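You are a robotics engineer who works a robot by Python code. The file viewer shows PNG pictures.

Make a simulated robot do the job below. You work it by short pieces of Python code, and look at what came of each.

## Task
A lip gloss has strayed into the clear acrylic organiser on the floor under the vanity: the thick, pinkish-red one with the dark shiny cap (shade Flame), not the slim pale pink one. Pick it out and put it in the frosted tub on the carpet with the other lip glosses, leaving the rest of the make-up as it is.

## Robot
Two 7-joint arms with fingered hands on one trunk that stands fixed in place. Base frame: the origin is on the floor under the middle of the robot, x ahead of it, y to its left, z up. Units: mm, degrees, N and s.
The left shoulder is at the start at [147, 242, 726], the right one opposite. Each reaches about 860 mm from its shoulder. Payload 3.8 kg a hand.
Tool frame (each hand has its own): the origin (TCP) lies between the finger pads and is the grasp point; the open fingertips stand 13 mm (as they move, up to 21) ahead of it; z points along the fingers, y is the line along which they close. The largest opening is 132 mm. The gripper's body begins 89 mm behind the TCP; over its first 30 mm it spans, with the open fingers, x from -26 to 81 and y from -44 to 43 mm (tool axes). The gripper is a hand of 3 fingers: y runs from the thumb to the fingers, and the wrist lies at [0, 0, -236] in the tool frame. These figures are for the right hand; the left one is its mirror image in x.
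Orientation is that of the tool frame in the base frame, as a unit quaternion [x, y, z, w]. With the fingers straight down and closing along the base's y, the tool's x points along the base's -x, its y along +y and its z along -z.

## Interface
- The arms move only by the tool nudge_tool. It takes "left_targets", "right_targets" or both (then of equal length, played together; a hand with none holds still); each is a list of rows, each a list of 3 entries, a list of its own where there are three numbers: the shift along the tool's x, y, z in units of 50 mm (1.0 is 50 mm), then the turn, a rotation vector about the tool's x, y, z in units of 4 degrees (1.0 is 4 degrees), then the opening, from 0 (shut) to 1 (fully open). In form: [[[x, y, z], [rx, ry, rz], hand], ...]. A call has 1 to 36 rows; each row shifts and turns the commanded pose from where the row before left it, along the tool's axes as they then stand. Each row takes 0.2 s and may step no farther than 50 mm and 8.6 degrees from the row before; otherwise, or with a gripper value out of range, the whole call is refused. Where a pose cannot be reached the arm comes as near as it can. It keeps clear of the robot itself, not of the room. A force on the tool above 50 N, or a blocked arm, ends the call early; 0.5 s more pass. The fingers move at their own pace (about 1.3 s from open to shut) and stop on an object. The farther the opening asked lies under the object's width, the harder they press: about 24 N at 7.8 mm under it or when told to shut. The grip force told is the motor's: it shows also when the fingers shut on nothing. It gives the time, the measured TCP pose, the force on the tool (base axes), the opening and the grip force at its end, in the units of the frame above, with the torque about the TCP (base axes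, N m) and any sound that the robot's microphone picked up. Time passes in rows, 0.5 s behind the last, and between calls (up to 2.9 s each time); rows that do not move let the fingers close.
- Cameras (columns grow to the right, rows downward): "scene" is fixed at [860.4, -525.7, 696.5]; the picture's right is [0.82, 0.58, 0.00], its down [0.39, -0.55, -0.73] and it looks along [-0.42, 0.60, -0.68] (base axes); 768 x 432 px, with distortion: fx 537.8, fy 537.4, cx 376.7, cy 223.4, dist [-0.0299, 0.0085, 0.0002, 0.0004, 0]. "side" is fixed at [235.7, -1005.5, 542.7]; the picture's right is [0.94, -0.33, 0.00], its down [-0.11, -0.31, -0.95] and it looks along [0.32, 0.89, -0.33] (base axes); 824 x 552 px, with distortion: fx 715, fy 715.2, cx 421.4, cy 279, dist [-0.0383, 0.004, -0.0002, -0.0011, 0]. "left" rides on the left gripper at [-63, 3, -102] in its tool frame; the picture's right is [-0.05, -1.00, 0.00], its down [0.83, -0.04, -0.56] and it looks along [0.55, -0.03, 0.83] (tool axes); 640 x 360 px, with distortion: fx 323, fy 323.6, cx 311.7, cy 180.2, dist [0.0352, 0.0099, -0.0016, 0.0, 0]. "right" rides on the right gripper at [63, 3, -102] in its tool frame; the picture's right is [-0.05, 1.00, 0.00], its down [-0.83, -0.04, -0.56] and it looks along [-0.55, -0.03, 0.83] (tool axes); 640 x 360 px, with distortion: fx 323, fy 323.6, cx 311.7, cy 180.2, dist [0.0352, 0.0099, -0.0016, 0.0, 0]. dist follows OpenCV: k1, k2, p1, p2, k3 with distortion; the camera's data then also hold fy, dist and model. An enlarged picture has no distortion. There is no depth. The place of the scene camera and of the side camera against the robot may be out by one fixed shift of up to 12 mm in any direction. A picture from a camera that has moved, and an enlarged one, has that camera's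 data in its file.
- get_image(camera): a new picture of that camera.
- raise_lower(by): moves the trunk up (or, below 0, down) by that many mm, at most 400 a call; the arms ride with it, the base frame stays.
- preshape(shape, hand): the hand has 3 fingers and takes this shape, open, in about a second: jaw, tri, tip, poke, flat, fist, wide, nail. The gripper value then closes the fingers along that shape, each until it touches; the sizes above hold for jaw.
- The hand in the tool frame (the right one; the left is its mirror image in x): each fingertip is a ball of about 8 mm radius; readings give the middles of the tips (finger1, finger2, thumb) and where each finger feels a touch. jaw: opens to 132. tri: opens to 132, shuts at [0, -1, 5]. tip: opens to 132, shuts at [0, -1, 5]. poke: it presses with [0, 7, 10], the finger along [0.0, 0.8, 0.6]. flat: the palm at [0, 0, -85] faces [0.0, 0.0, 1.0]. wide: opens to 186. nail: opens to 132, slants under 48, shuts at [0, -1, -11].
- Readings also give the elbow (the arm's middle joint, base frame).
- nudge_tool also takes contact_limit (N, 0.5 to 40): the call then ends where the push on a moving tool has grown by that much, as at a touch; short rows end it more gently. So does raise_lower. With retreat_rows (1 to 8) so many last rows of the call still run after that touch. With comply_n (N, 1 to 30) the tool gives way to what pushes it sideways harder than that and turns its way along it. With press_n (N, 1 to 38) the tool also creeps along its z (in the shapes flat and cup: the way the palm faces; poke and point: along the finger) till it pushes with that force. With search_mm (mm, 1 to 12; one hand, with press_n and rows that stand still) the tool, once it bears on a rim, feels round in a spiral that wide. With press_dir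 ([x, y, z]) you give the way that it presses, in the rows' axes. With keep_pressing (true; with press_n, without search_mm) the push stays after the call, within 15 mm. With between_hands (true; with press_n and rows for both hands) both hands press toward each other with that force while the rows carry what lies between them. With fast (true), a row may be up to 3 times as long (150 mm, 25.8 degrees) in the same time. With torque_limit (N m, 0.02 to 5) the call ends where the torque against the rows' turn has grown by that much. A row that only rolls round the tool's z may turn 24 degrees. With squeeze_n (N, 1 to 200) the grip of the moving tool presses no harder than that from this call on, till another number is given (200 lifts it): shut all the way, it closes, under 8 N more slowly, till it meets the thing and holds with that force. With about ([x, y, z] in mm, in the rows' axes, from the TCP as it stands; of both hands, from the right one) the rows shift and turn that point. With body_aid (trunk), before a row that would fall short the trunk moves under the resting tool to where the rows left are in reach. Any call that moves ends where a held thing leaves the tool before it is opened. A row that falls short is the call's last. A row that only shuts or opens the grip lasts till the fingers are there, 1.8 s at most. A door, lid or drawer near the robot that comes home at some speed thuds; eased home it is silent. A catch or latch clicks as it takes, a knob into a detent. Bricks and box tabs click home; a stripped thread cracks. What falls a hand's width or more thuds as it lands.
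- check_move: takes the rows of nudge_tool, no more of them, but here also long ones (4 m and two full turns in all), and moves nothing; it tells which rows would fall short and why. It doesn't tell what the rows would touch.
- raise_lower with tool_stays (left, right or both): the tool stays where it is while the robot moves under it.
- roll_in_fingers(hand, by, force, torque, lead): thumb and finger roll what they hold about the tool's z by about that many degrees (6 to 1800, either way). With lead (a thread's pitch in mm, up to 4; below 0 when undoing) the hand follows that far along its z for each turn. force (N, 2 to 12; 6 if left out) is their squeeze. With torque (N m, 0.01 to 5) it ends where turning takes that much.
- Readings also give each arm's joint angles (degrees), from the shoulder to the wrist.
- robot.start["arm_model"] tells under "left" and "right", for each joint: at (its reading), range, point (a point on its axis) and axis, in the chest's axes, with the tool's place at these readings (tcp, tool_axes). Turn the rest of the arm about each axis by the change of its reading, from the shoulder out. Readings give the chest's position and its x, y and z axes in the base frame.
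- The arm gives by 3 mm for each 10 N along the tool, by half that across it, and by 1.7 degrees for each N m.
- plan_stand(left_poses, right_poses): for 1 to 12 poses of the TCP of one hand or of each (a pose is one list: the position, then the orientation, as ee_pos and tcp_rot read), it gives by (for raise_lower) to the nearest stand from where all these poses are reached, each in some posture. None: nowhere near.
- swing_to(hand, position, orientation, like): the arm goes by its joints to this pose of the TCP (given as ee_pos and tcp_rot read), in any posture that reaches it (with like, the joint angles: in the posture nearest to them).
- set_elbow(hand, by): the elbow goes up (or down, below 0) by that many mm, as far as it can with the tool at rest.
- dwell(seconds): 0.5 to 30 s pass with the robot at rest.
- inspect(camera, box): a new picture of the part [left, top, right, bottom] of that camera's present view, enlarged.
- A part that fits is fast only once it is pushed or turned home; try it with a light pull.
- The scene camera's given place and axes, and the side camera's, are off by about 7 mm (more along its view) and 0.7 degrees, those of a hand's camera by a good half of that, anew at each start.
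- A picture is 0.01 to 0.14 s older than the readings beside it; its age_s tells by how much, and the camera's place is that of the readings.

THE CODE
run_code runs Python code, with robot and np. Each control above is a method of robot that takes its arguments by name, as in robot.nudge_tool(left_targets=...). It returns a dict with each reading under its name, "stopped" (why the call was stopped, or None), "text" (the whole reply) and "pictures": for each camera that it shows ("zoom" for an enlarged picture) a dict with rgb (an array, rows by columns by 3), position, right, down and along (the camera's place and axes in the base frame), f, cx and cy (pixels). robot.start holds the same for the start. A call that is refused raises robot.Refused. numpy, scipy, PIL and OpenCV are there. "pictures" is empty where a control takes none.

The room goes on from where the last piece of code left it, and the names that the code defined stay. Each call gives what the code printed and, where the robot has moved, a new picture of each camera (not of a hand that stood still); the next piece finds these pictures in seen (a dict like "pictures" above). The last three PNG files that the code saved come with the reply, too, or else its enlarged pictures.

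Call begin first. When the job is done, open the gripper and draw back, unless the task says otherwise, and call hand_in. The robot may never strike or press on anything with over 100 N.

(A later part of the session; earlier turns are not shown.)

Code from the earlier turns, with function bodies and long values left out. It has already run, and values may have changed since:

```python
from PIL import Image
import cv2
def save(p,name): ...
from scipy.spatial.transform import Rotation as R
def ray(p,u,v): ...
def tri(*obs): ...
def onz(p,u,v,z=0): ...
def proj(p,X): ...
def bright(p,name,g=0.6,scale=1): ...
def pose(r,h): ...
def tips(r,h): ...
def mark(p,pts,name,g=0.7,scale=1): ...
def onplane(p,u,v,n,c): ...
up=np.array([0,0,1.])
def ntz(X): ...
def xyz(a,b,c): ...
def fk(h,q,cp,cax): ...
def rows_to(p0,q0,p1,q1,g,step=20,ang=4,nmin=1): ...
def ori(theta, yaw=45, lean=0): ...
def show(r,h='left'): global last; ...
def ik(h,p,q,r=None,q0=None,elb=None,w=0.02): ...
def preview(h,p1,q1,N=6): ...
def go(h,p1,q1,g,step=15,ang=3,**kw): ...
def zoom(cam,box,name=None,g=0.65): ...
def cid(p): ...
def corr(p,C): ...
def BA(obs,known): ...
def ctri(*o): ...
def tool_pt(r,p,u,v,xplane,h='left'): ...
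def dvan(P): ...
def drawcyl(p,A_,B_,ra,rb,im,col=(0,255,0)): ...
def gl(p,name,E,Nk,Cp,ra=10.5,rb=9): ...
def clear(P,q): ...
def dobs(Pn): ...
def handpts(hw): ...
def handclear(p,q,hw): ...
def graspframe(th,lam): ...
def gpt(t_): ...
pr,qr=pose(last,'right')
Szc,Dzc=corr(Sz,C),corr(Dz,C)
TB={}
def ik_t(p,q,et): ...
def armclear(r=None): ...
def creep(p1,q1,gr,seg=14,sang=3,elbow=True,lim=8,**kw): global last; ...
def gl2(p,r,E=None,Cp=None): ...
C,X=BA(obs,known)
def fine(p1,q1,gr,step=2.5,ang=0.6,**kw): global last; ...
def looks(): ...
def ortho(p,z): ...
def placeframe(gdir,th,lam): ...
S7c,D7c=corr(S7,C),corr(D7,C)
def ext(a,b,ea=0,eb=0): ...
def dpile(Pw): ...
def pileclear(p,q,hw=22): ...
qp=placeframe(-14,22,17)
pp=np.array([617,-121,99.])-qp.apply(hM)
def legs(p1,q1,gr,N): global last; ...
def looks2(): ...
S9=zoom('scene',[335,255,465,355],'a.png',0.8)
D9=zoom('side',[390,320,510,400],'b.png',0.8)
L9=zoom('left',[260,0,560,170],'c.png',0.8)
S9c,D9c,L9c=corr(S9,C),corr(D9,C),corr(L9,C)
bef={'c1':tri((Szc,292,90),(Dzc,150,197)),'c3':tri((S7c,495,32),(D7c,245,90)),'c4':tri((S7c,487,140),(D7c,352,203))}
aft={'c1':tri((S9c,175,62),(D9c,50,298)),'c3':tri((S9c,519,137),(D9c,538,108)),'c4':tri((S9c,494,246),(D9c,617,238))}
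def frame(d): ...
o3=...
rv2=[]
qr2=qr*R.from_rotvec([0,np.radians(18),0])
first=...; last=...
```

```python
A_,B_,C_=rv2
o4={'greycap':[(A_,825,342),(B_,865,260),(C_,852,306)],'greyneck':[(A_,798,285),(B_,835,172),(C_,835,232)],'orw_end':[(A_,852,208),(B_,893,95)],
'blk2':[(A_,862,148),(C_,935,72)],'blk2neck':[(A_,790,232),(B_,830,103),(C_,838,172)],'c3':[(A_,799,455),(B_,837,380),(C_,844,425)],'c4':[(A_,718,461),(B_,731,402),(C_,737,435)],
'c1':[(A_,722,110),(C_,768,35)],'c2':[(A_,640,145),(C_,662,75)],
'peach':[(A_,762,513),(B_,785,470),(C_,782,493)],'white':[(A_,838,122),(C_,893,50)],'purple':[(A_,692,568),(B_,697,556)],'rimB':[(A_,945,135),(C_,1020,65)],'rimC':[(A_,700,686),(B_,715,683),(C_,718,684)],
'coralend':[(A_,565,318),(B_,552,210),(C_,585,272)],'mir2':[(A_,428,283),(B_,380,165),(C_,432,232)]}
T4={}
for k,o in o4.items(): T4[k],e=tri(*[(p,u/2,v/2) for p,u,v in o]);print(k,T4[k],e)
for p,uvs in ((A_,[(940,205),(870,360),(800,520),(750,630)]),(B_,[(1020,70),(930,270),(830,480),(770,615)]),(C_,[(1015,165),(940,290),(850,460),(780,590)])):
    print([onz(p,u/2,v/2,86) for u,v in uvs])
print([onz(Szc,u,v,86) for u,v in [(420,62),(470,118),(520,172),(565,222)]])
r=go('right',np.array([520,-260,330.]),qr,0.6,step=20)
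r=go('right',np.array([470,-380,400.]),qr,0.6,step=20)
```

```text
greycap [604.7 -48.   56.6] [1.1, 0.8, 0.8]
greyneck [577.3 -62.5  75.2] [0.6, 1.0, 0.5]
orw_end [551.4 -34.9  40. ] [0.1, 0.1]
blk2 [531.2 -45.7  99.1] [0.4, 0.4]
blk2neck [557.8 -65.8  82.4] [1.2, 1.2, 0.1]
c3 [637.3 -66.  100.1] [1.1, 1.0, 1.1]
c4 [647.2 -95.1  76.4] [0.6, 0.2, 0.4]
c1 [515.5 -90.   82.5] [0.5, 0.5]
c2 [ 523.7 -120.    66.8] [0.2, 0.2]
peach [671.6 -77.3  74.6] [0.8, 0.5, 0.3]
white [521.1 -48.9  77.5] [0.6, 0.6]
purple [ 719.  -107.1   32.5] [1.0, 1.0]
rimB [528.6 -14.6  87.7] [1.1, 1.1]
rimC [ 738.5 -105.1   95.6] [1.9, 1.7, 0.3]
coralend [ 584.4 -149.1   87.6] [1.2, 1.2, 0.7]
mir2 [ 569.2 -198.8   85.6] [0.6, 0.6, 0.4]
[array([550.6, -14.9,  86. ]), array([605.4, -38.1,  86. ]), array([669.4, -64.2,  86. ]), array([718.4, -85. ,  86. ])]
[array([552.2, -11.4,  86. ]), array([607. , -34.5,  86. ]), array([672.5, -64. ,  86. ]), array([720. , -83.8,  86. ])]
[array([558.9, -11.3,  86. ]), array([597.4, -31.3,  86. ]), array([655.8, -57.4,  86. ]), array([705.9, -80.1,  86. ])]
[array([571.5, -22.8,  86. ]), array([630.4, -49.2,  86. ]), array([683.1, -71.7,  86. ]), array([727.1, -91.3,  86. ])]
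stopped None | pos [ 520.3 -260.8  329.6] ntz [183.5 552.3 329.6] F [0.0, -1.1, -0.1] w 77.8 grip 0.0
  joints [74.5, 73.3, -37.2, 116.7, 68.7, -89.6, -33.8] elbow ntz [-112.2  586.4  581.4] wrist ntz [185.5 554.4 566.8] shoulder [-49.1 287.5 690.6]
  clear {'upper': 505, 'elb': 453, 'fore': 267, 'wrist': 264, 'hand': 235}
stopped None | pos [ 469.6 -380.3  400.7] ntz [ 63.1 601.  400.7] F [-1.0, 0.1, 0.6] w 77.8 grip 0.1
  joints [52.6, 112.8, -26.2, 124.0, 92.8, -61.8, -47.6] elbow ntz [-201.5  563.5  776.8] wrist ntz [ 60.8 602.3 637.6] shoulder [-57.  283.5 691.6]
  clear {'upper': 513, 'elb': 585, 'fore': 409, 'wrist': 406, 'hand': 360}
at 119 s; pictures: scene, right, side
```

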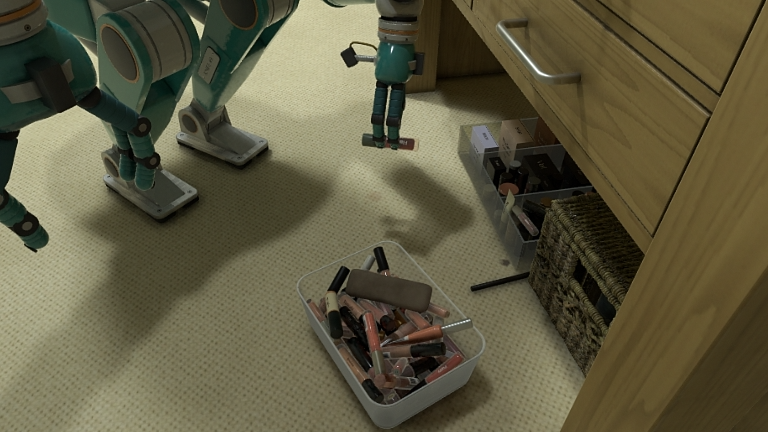

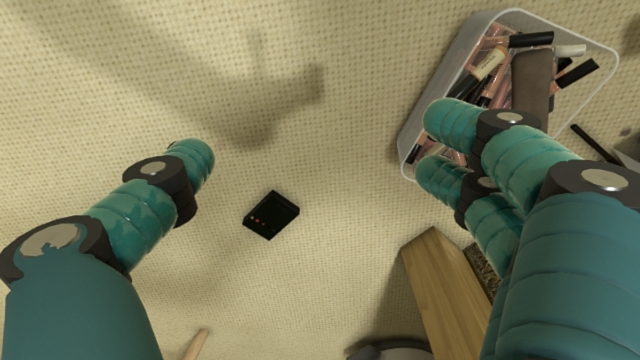

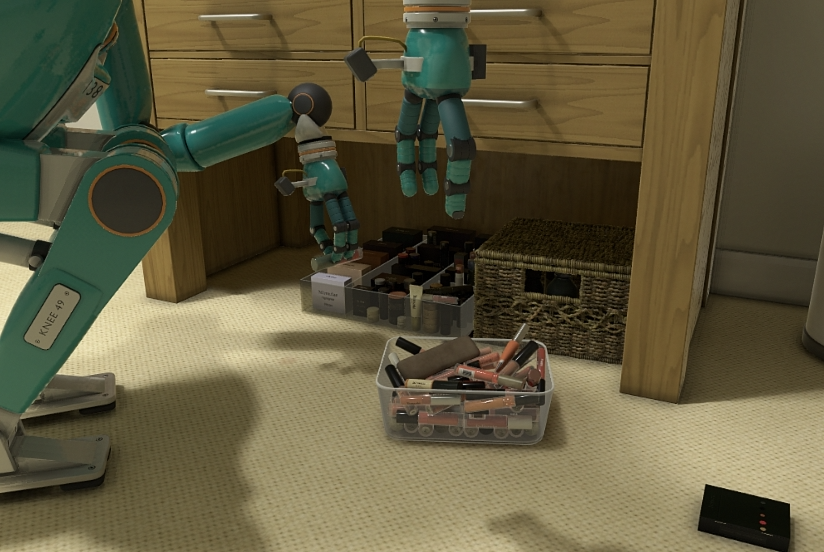

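```python
sv=np.array([0.921,-0.390,0]);wv=np.array([-0.390,-0.921,0]);O=np.array([553.5,-14.5,0])
def swz(P): return np.array([(P-O)@sv,(P-O)@wv,P[2]])
def fromswz(s,w,z): return O+s*sv+w*wv+z*up
off=np.array([2,-1.5,0])
for k in T4: T4[k]=T4[k]+off
print({k:swz(v) for k,v in T4.items()})
caps={'blk2':(*ext(T4['blk2'],T4['blk2neck'],-4,45),8.5),'grey':(*ext(T4['greycap'],T4['greyneck'],-4,12),8.5),'white':(*ext(T4['white'],T4['white']+[0,-40,-15],-4,0),8.5),
'orw':(fromswz(12,20,40),fromswz(90,20,40),9),'peach':(fromswz(60,20,45),T4['peach'],9),
'rim':(fromswz(-3,0,85),fromswz(200,0,85),2.5),'rimc':(fromswz(-3,0,85),fromswz(-20,8,85),2.5),'rimc2':(fromswz(-20,8,85),fromswz(-27,25,85),2.5),'rim2':(fromswz(-27,25,85),fromswz(-27,150,85),2.5),
'wall':(fromswz(-3,1.5,70),fromswz(200,1.5,70),1.)}
casepts=np.array([(T4['c2']*(1-a)+T4['c4']*a)*(1-b)+(T4['c1']*(1-a)+T4['c3']*a)*b for a in np.linspace(-.02,1.02,50) for b in np.linspace(-.05,1.08,16)])
hE=np.array([47.5,0.5,9.5]);hC=np.array([-43,0.8,9.5]);hM=(hE+hC)/2
GP=np.array([hC+(hE-hC)*s for s in np.linspace(0.04,0.96,14)])
need={'case':8,'blk2':6,'grey':5,'white':5,'orw':3,'peach':3}
res=[]
for flip in (0,1):
  for th in (-20,-10,0,10):
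    for lam in (15,25,35,45):
        q=placeframe(-23,th,lam)
        if flip: q=q*R.from_rotvec([0,0,np.pi])
        for s0 in (-9,):
            sc=s0+45.3*np.cos(np.radians(lam))+10*np.sin(np.radians(lam))
            z=125.
            while z>70:
                a,b=pileclear(fromswz(sc,14,z-1)-q.apply(hM),q)
                ma={k:v-need.get(k,3.5) for k,v in a.items()};mb={k:v-need.get(k,-0.5) for k,v in b.items()}
                if min(ma.values())<0 or min(mb.values())<0: break
                z-=1
            p=fromswz(sc,14,z)-q.apply(hM)
            dist=np.linalg.norm(p+q.apply([0,0,-236])-np.array([158,238,689.]))
            res.append((z,flip,th,lam,round(sc),round(dist),min(ma,key=ma.get),round(float(min(ma.values())),1),min(mb,key=mb.get),round(float(min(mb.values())),1),'low end z',round(z-45*np.sin(np.radians(lam)))))
for r_ in sorted(res)[:20]: print(r_)
```

```text
{'greycap': array([62.7, 11.5, 56.6]), 'greyneck': array([43. , 35.5, 75.2]), 'orw_end': array([ 8.4, 20.3, 40. ]), 'blk2': array([-5.9, 38. , 99.1]), 'blk2neck': array([26.4, 46.2, 82.4]), 'c3': array([ 99.7,  15.4, 100.1]), 'c4': array([120.1,  38.3,  76.4]), 'c1': array([-3.1, 85. , 82.5]), 'c2': array([ 16.1, 109.4,  66.8]), 'peach': array([135.7,  12.4,  74.6]), 'white': array([-13.9,  44.9,  77.5]), 'purple': array([191. ,  21.3,  32.5]), 'rimB': array([-20.5,  10.4,  87.7]), 'rimC': array([208.1,  11.9,  95.6]), 'coralend': array([ 83.4, 112.5,  87.6]), 'mir2': array([ 88.8, 164.3,  85.6])}
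(100.0, 1, 0, 35, 34, 535, 'grey', -0.4, 'rim', 1.7, 'low end z', 74)
(101.0, 1, 0, 45, 30, 531, 'rim', -0.8, 'rim', 1.7, 'low end z', 69)
(102.0, 1, 10, 35, 34, 531, 'rim', -0.8, 'rim', 1.7, 'low end z', 76)
(103.0, 1, -10, 45, 30, 542, 'blk2', -0.3, 'rim', 1.7, 'low end z', 71)
(104.0, 1, 10, 45, 30, 526, 'rim', -0.3, 'rim', 1.8, 'low end z', 72)
(105.0, 1, -20, 45, 30, 563, 'grey', -0.4, 'rim', 1.7, 'low end z', 73)
(105.0, 1, -10, 35, 34, 544, 'case', -0.2, 'rim', 1.7, 'low end z', 79)
(109.0, 1, -20, 35, 34, 563, 'case', -0.4, 'rimc', 1.6, 'low end z', 83)
(111.0, 0, 0, 15, 37, 560, 'blk2', 0.8, 'blk2', -0.0, 'low end z', 99)
(111.0, 0, 10, 15, 37, 558, 'blk2', 3.9, 'blk2', -0.0, 'low end z', 99)
(111.0, 1, -10, 15, 37, 574, 'case', 1.5, 'blk2', -0.0, 'low end z', 99)
(111.0, 1, 0, 15, 37, 563, 'case', 5.1, 'blk2', -0.0, 'low end z', 99)
(111.0, 1, 10, 15, 37, 560, 'case', 9.2, 'blk2', -0.0, 'low end z', 99)
(112.0, 1, -20, 15, 37, 593, 'case', -0.3, 'blk2', 0.1, 'low end z', 100)
(113.0, 0, -10, 15, 37, 570, 'blk2', -0.4, 'blk2', 0.2, 'low end z', 101)
(113.0, 0, 10, 35, 34, 523, 'blk2', -0.7, 'blk2', 1.4, 'low end z', 87)
(116.0, 0, -20, 15, 37, 588, 'blk2', -0.3, 'blk2', 0.9, 'low end z', 104)
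(116.0, 0, 0, 35, 34, 522, 'blk2', -0.0, 'blk2', 0.8, 'low end z', 90)
(117.0, 0, -20, 25, 36, 568, 'blk2', -0.3, 'blk2', -0.0, 'low end z', 98)
(117.0, 0, -10, 25, 36, 547, 'blk2', 1.6, 'blk2', -0.0, 'low end z', 98)
at 119 s; pictures: none, as the robot has not moved
```

```python
qf=placeframe(-23,2,35)*R.from_rotvec([0,0,np.pi]);pf=fromswz(34,14,102)-qf.apply(hM)
print(pf,[{k:round(float(v),1) for k,v in d.items() if v<14} for d in pileclear(pf,qf)])
p0,q0=pose(last,'left');print(last['left_joint angles'])
rel=(qf.inv()*q0);print(np.degrees(rel.as_rotvec()))
WP=[(np.array([520,10,200.]),qf*R.from_rotvec([0,0,np.radians(125)])),(np.array([545,-10,195.]),qf*R.from_rotvec([0,0,np.radians(60)])),(pf+[0,0,70],qf),(pf,qf)]
rows=[];x=None
for p1,q1 in WP:
    rv_=(q0.inv()*q1).as_rotvec();print('leg',np.degrees(rv_))
    for s in (0.5,1):
        q=q0*R.from_rotvec(rv_*s);x,e,P=ik('left',p0+(p1-p0)*s,q,q0=x);print(round(e,1),x,P[3],P[5],min(clear(P,q).values()))
    rows+=rows_to(p0,q0,p1,q1,0.0,40,8);p0,q0=p1,q1
print(len(rows));print(robot.check_move(left_targets=rows)['text'])
```

```text
[575.9 -39.5 111.1] [{'blk2': 9.9, 'grey': 8.2, 'rim': 5.5, 'case': 10.2}, {'blk2': 9.4, 'rim': 1.2, 'rimc': 2.7, 'rimc2': 9.0, 'wall': 3.6}]
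[47.2, 9.4, -9.9, 111.2, 14.4, -98.1, -43.6]
[ 32.7   1.5 130.2]
leg [-13.   22.5  -7.9]
0.0 [ 44.2   7.  -14.8 110.6   5.6 -82.4 -37.1] [159.2 240.4 368. ] [421.9 107.4 419.7] 57
0.0 [ 43.7   8.  -23.4 106.3  -5.4 -65.9 -22.6] [155.4 242.9 368. ] [398.5  70.6 393.4] 106
leg [ -0.  -0. -65.]
0.0 [ 46.2   7.  -23.2 103.1  -5.6 -65.5  10.2] [168.5 234.  368.1] [411.   60.6 390.9] 105
0.0 [ 48.6   6.  -23.   99.8  -5.8 -64.8  43. ] [181.4 225.1 369. ] [423.5  50.5 388.4] 104
leg [  0.  -0. -60.]
0.0 [ 51.9   4.6 -22.8  94.5  -6.2 -63.1  73.8] [198.3 212.9 371.3] [438.9  35.7 381.5] 107
0.0 [ 55.3   3.2 -22.6  88.9  -6.7 -61.2 104.7] [215.2 200.3 375. ] [454.4  20.9 374.6] 109
leg [0. 0. 0.]
0.0 [ 55.7   3.  -22.5  81.7  -7.2 -54.4 105.7] [216.9 199.1 375.5] [454.4  20.9 339.6] 126
0.0 [ 56.8   2.6 -22.3  73.4  -8.  -47.4 106.9] [222.4 195.1 377. ] [454.4  20.9 304.6] 125
23
every row is in reach
left fingertips at the last pose, as now bent (base frame): [[594.0, -31.0, 114.0], [575.0, -24.0, 101.0], [571.0, -58.0, 109.0]]
at 119 s; pictures: scene, side
```

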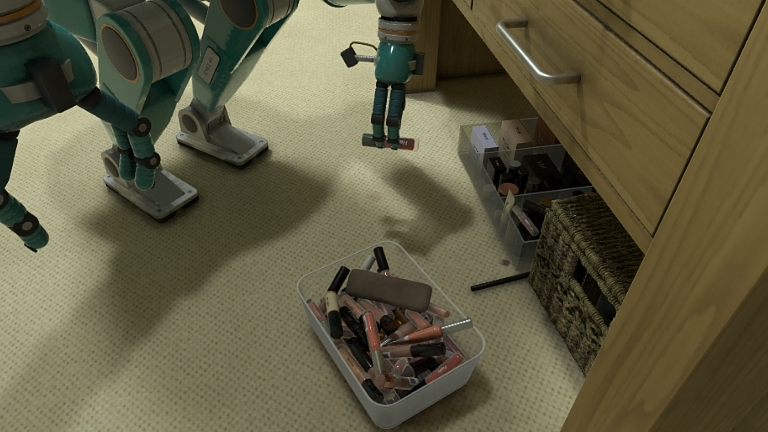

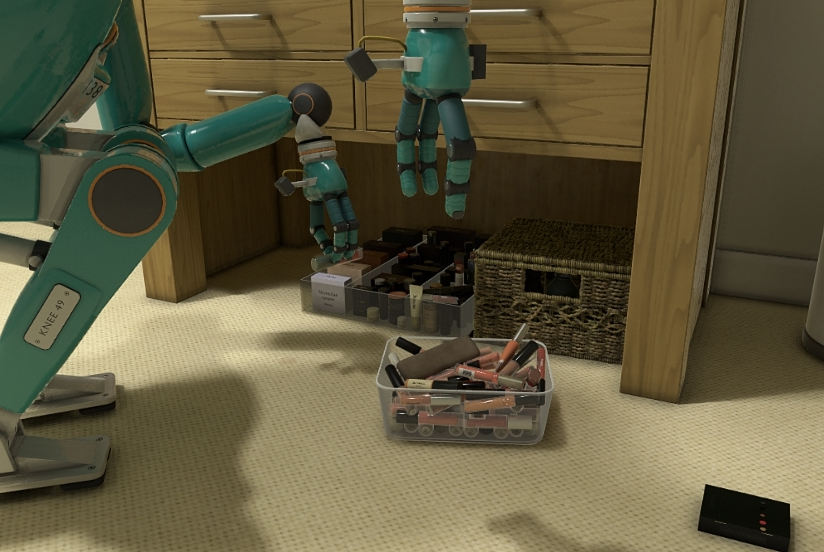

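```python
ok=legs(*WP[0],0.0,1)
if ok: ok=legs(*WP[1],0.0,2)
if ok: ok=legs(*WP[2],0.0,2)
if ok: r=fine(pf+[0,0,35],qf,0.0,step=4)
def looks3():
    pa,qa=pose(last,'left');E_=pa+qa.apply(hE);C_=pa+qa.apply(hC);print('ends swz',swz(E_),swz(C_),[ {k:round(float(v),1) for k,v in d.items() if v<14} for d in pileclear(pa,qa)])
    S=zoom('scene',[335,205,465,315]);D=zoom('side',[370,295,505,395]);L=zoom('left',[100,0,560,340])
    for p,nm in ((S,'a.png'),(D,'b.png'),(L,'c.png')):
        im=(255*(np.asarray(p['rgb'])/255.)**0.8).astype(np.uint8).copy();pc=corr(p,C);drawcyl(pc,E_,C_,10.3,10,im)
        for P in [fromswz(s,0,86) for s in range(0,120,10)]+[T4['blk2'],T4['c3'],T4['greycap']]:
            uv=proj(pc,P);cv2.circle(im,(int(round(uv[0])),int(round(uv[1]))),2,(255,0,0),-1)
        Image.fromarray(im).save(nm)
    return S,D,L
_=looks3()
```

```text
[518.2   8.3 201.4] 14.7 5.8 [255.  -55.1 365.7] {'upper': 154, 'elb': 167, 'fore': 109, 'wrist': 106, 'hand': 107}
[531.2  -1.5 198.4] 14.7 6.7 [266.2 -42.4 365. ] {'upper': 146, 'elb': 160, 'fore': 107, 'wrist': 104, 'hand': 105}
[545.7  -8.  196.1] 14.7 6.2 [273.1 -28.2 364.7] {'upper': 141, 'elb': 156, 'fore': 107, 'wrist': 104, 'hand': 105}
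[562.4 -24.3 188.7] 14.7 5.9 [277.4  -6.3 367.2] {'upper': 138, 'elb': 154, 'fore': 110, 'wrist': 107, 'hand': 108}
[575.  -38.  182.9] 14.7 6.3 [288.5   8.6 369.9] {'upper': 130, 'elb': 147, 'fore': 113, 'wrist': 110, 'hand': 111}
[378.2 435.9 144.2] err tool [ 0.9 -1.2  1.7] rot [-0.   0.1 -0.4] F [-0.1, -0.1, -0.5] w 14.6 ({'upper': 131, 'elb': 149, 'fore': 134, 'wrist': 131, 'hand': 132}, array([287. ,  14.2, 371. ]))
ends swz [ -2.9  15.7 109.2] [ 71.3  14.9 161. ] [{}, {'blk2': 8.4}]
at 135 s; pictures: scene, left, side, a.png, b.png, c.png
```

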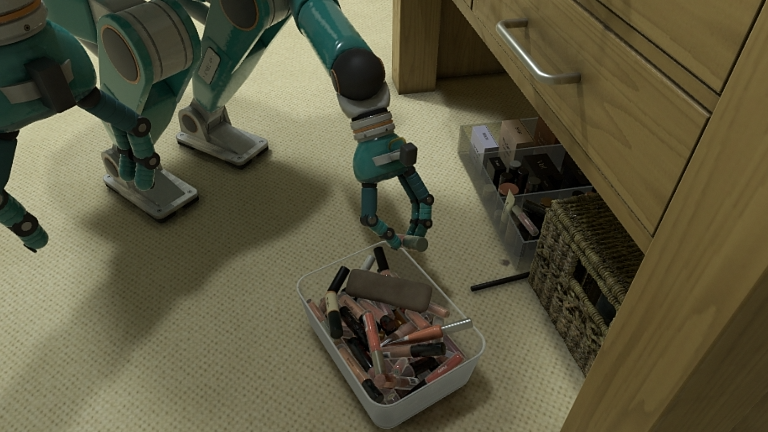

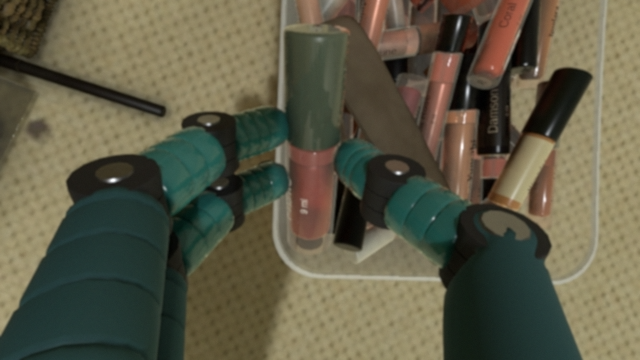

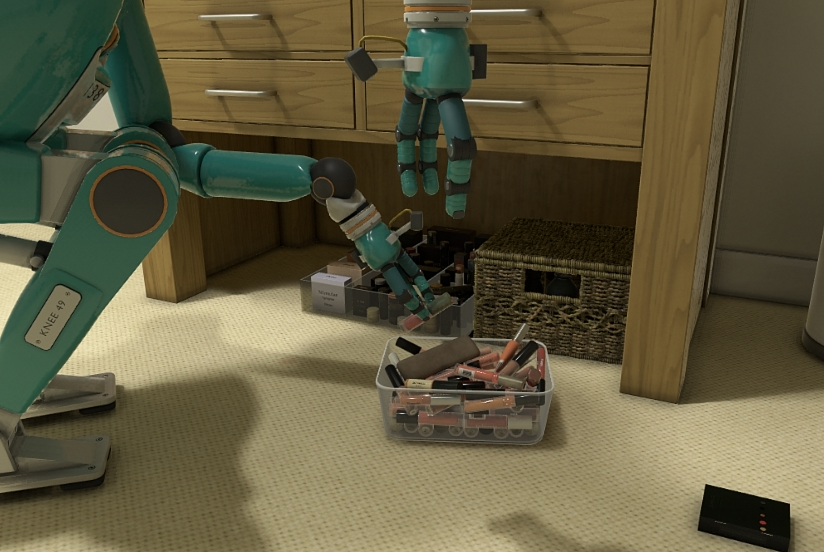

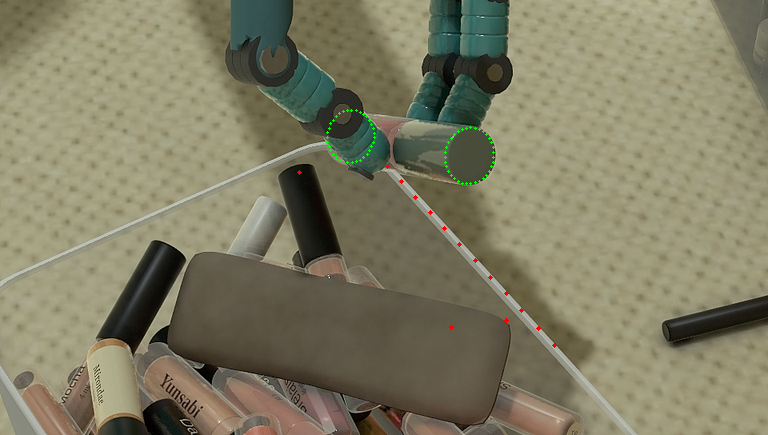

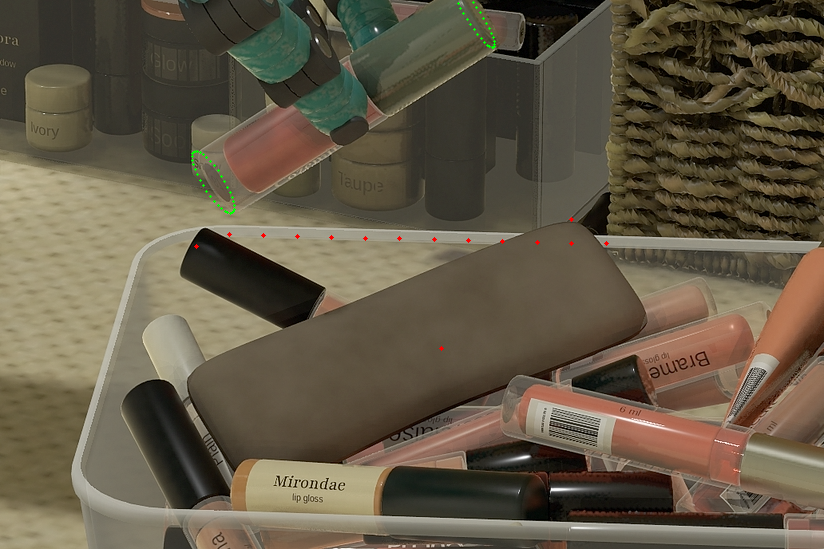

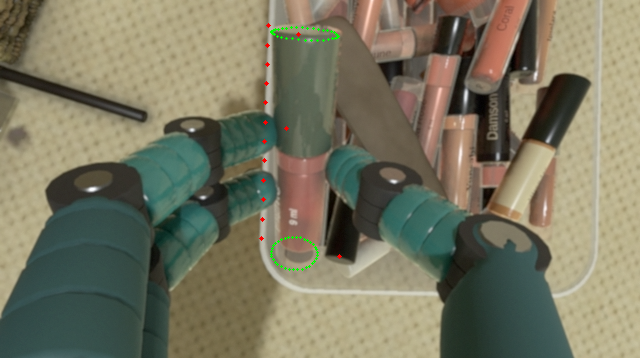

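```python
def down(d,dw=0,ds=0,gr=0.0,step=1.5,**kw):
    global last
    pa,qa=pose(last,'left');v=qa.inv().apply(-up*d+wv*dw+sv*ds);N=max(1,int(np.ceil(np.linalg.norm(v)/step)))
    r=robot.nudge_tool(left_targets=[[(v/N/50).tolist(),[0,0,0],gr]]*N,**kw)
    if r['stopped']: print(r['text'])
    last=robot.dwell(seconds=0.5);print(last['left_ee_pos'],last['left_contact_force'],last.get('left_touch'))
down(24,dw=-0.3,contact_limit=1.8)
_=looks3()
```

```text
[577.0, -40.0, 118.2] [-0.3, 0.6, -0.8] [[-11.3, 11.2, 6.4], [11.8, 10.0, 7.3], [-0.1, -10.2, 5.1]]
ends swz [-2.  14.4 83.2] [ 72.3  13.7 135. ] [{'rim': 12.0}, {'blk2': 7.9, 'rim': 1.4, 'rimc': 1.8, 'rimc2': 9.1, 'wall': 8.6}]
at 139 s; pictures: scene, left, side, a.png, b.png, c.png
```

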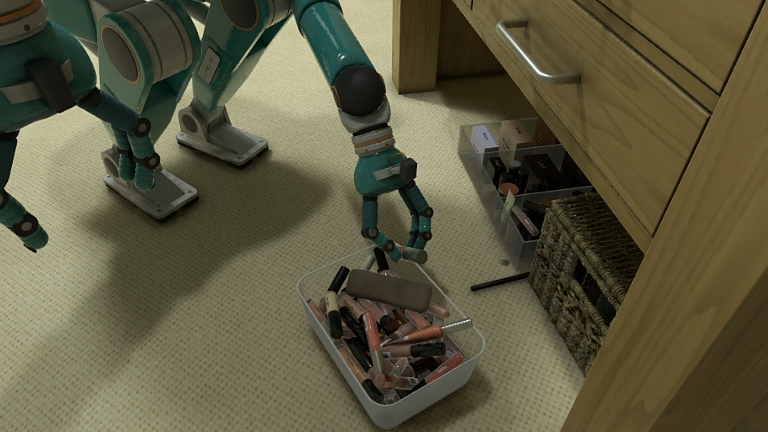

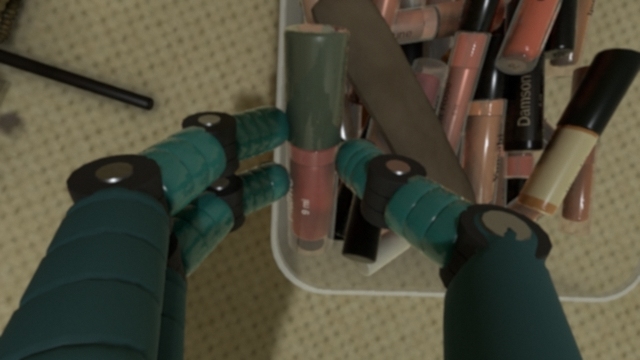

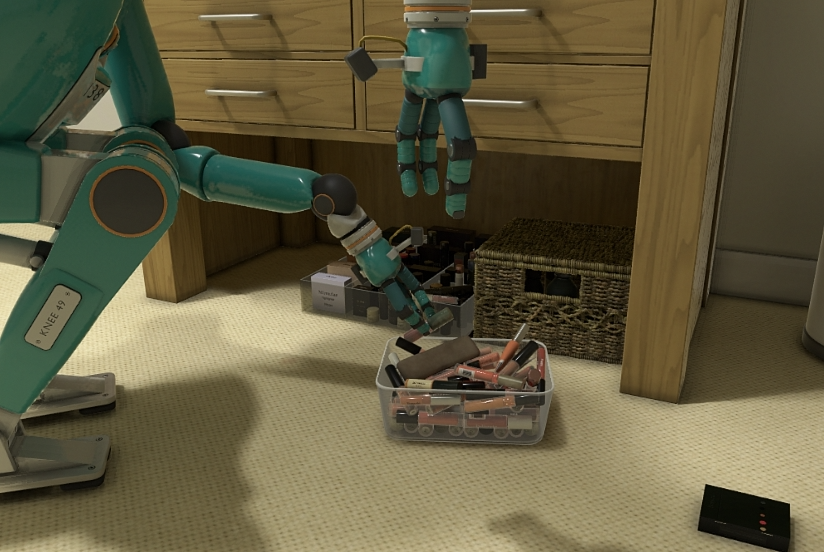

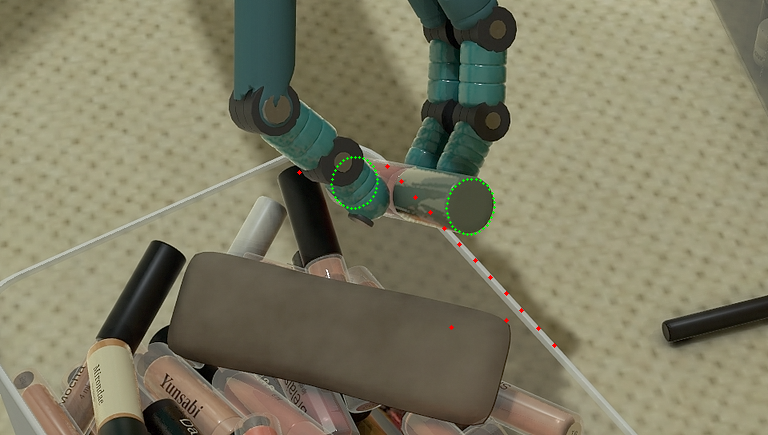

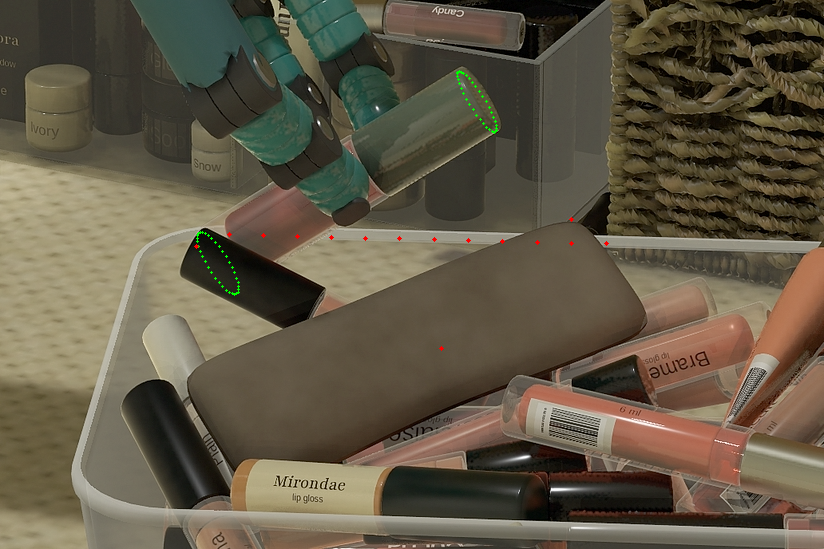

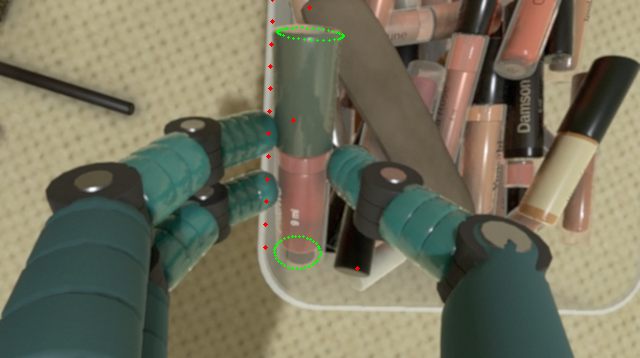

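```python
down(8.5,dw=0.5,ds=-3,contact_limit=1.8)
_=looks3()
```

```text
[574.2, -39.5, 112.0] [0.3, -0.7, 0.4] [[-11.7, 10.6, 6.7], [11.7, 9.4, 8.1], [0.0, -10.0, 5.2]]
ends swz [-4.7 15.  77. ] [ 69.5  14.2 128.8] [{'blk2': 9.9, 'grey': 9.1, 'rim': 6.0, 'case': 11.1}, {'blk2': 8.2, 'rim': 2.0, 'rimc': 2.4, 'rimc2': 7.6, 'wall': 4.9}]
at 142 s; pictures: scene, left, side, a.png, b.png, c.png
```

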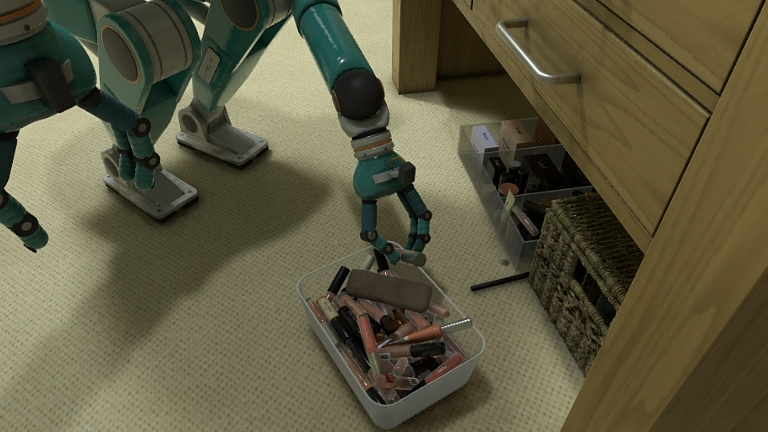

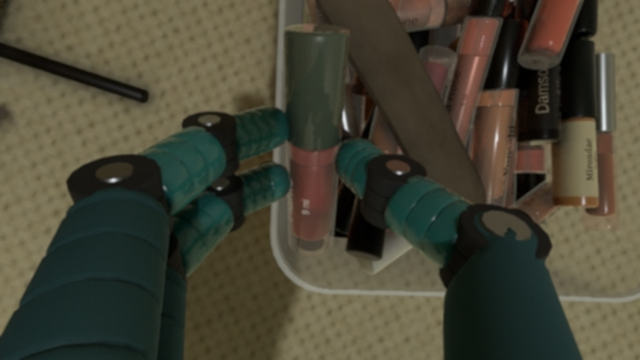

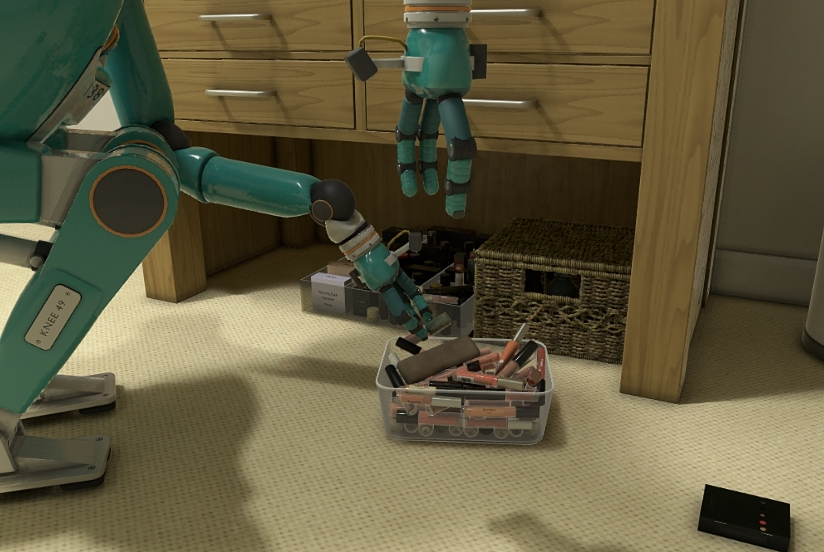

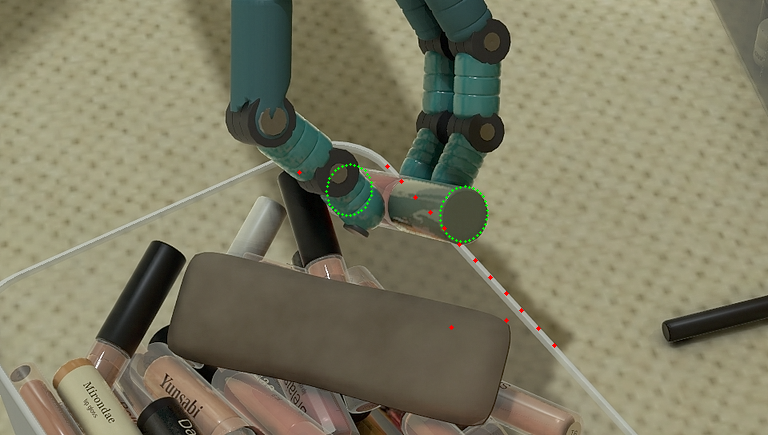

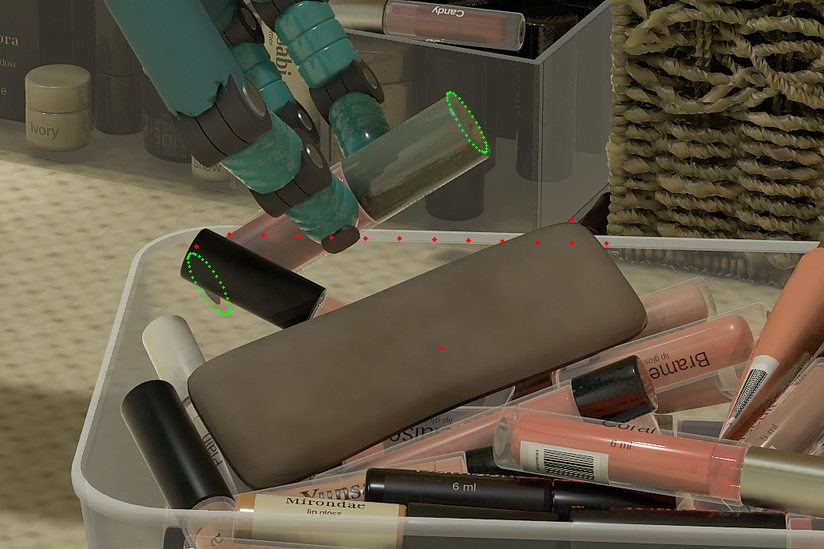

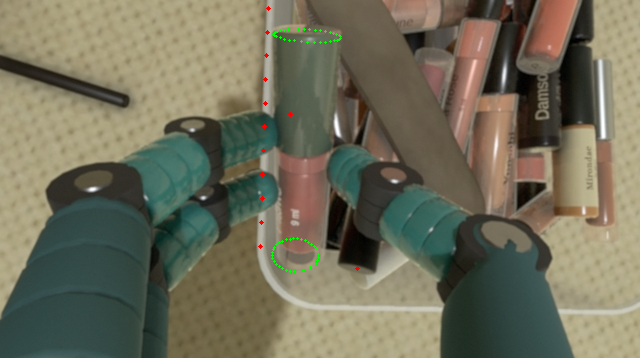

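```python
r=robot.nudge_tool(left_targets=[[[0,0,0],[0,0,0],0.21]]+[[[0,0,0],[0,0,0],0.21]]*4);last=r
print(r['text'][:900])
print([l for l in r['text'].split('\n') if 'sound' in l.lower() or 'heard' in l.lower()])
_=looks3()
```

```text
clock: 143.5
left_ee_pos: [574.2, -40.0, 109.9]
left_tcp_rot: [0.192, 0.934, -0.077, 0.291]
left_contact_force: [-0.4, -0.4, -0.4]
left_mean force: [0.1, -0.08, -0.12]
left_moment: [0.01, -0.01, 0.02]
left_gripper_width: 27.8
left_grasp_force: 0.1
left_shape: jaw
left_fingertips: [[-12.5, 22.0, 5.8], [11.9, 20.9, 5.1], [-0.1, -23.1, 4.1]]
left_joint angles: [55.8, 1.8, -21.3, 74.6, -8.2, -48.0, 105.7]
left_elbow: [216.6, 196.4, 370.5]
right_ee_pos: [469.9, -380.3, 400.8]
right_tcp_rot: [0.001, 1.0, 0.003, 0.001]
right_contact_force: [-0.5, 1.0, -0.5]
right_mean force: [-0.08, 0.12, 0.19]
right_moment: [0.02, -0.01, -0.03]
right_gripper_width: 77.8
right_grasp_force: 0.1
right_shape: jaw
right_fingertips: [[11.8, 46.7, 4.6], [-11.0, 46.9, 5.3], [0.0, -48.2, 3.9]]
right_joint angles: [52.7, 113.4, -26.2, 124.1, 93.4, -61.7, -47.8]
right_elbow: [254.4, -540.3, 777.7]
left joints allow a tur
[]
ends swz [-4.5 15.5 74.9] [ 69.7  14.7 126.7] [{'blk2': 8.1, 'grey': 7.0, 'rim': 3.9, 'case': 9.5}, {'blk2': 8.3, 'rim': 2.5, 'rimc': 3.8, 'rimc2': 8.6, 'wall': 4.2}]
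at 144 s; pictures: scene, left, side, a.png, b.png, c.png
```

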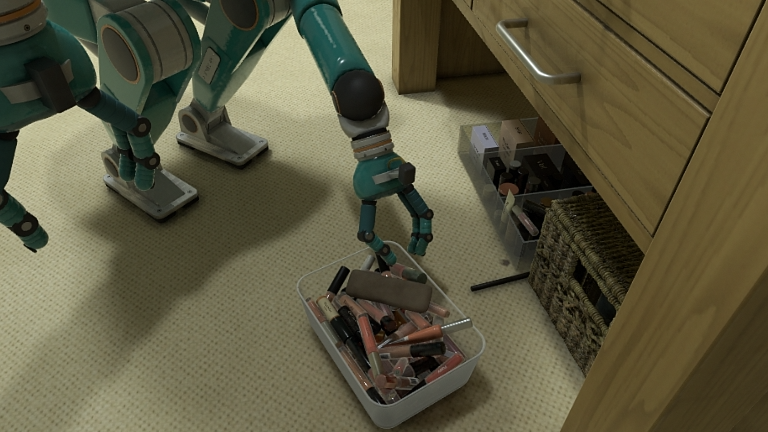

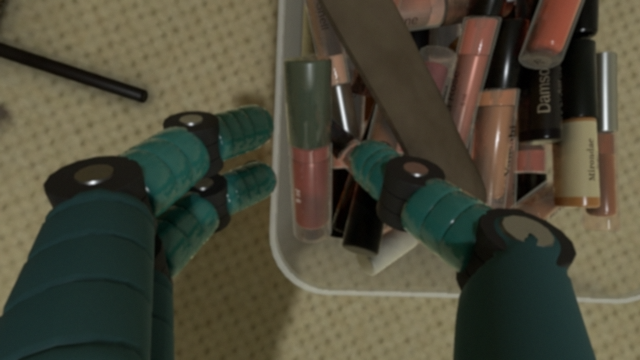

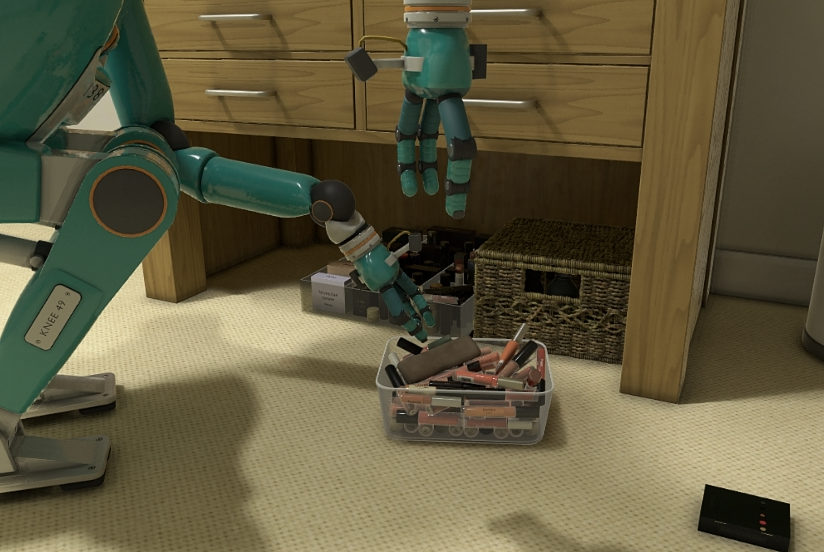

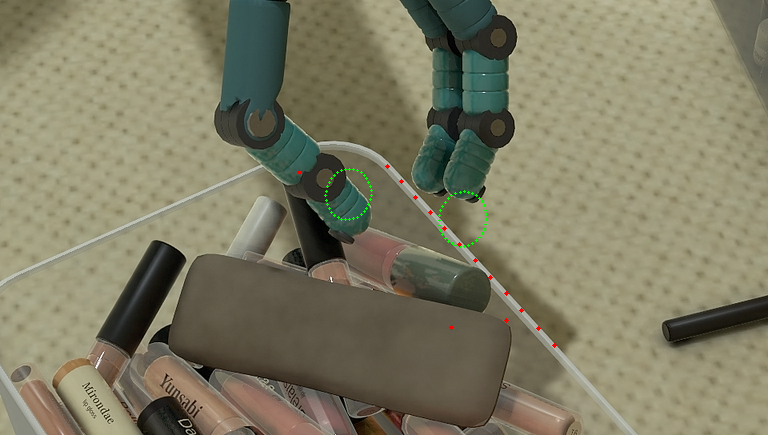

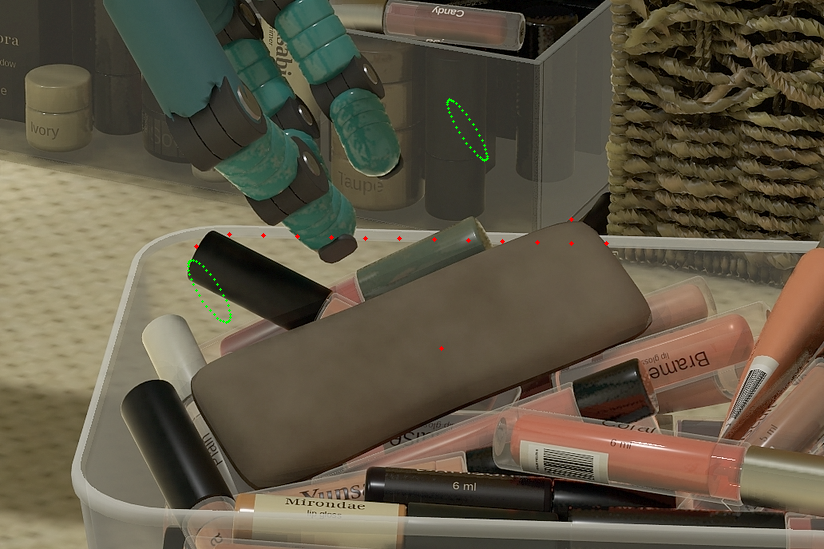

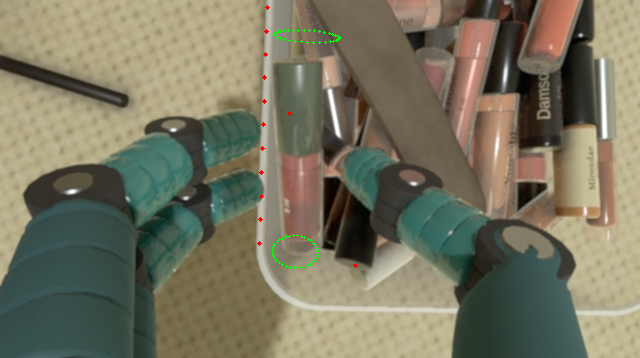

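```python
down(-70,gr=0.21,step=5)
Lf=zoom('left',[180,0,520,250])
pa,qa=pose(last,'left')
ok=legs(np.array([500,10,250.]),qa,0.21,2)
r=robot.nudge_tool(left_targets=[[[0,0,0],[0,0,0],1.0]],right_targets=[[[0,0,0],[0,0,0],1.0]],squeeze_n=200);last=r
F1=zoom('scene',[270,225,510,432])
r=robot.dwell(seconds=8);show(r);print([l for l in r['text'].split('\n') if 'sound' in l.lower()])
F2=zoom('scene',[270,225,510,432],'a.png',0.8);F3=zoom('side',[360,310,570,455],'b.png',0.8);bright(Lf,'c.png',0.8,2)
d=np.abs(cv2.GaussianBlur(F1['rgb'].astype(np.float32),(0,0),2)-cv2.GaussianBlur(F2['rgb'].astype(np.float32),(0,0),2)).mean(-1);print('change',d.max(),(d>15).sum())
```

```text
[574.3, -39.7, 182.3] [-0.6, -0.1, 0.3] None
[535.9 -16.7 216.2] 27.8 0.1 [275.4 -29.6 365. ] {'upper': 140, 'elb': 154, 'fore': 111, 'wrist': 108, 'hand': 109}
[501.2  12.6 250.2] 27.8 0.1 [266.  -66.2 364.3] {'upper': 147, 'elb': 157, 'fore': 113, 'wrist': 110, 'hand': 105}
stopped None | pos [501.5  12.9 250.1] ntz [363.7 345.5 250.1] F [0.7, 0.1, 0.2] w 130.9 grip 0.0
  joints [41.5, 6.1, -23.9, 117.3, -7.4, -75.8, 101.0] elbow ntz [265.6 -68.2 362. ] wrist ntz [318.5 218.2 440.5] shoulder [281.2 -59.7 687.6]
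[]
change 18.624811 44
at 160 s; pictures: scene, right, left, side, a.png, b.png, c.png
```

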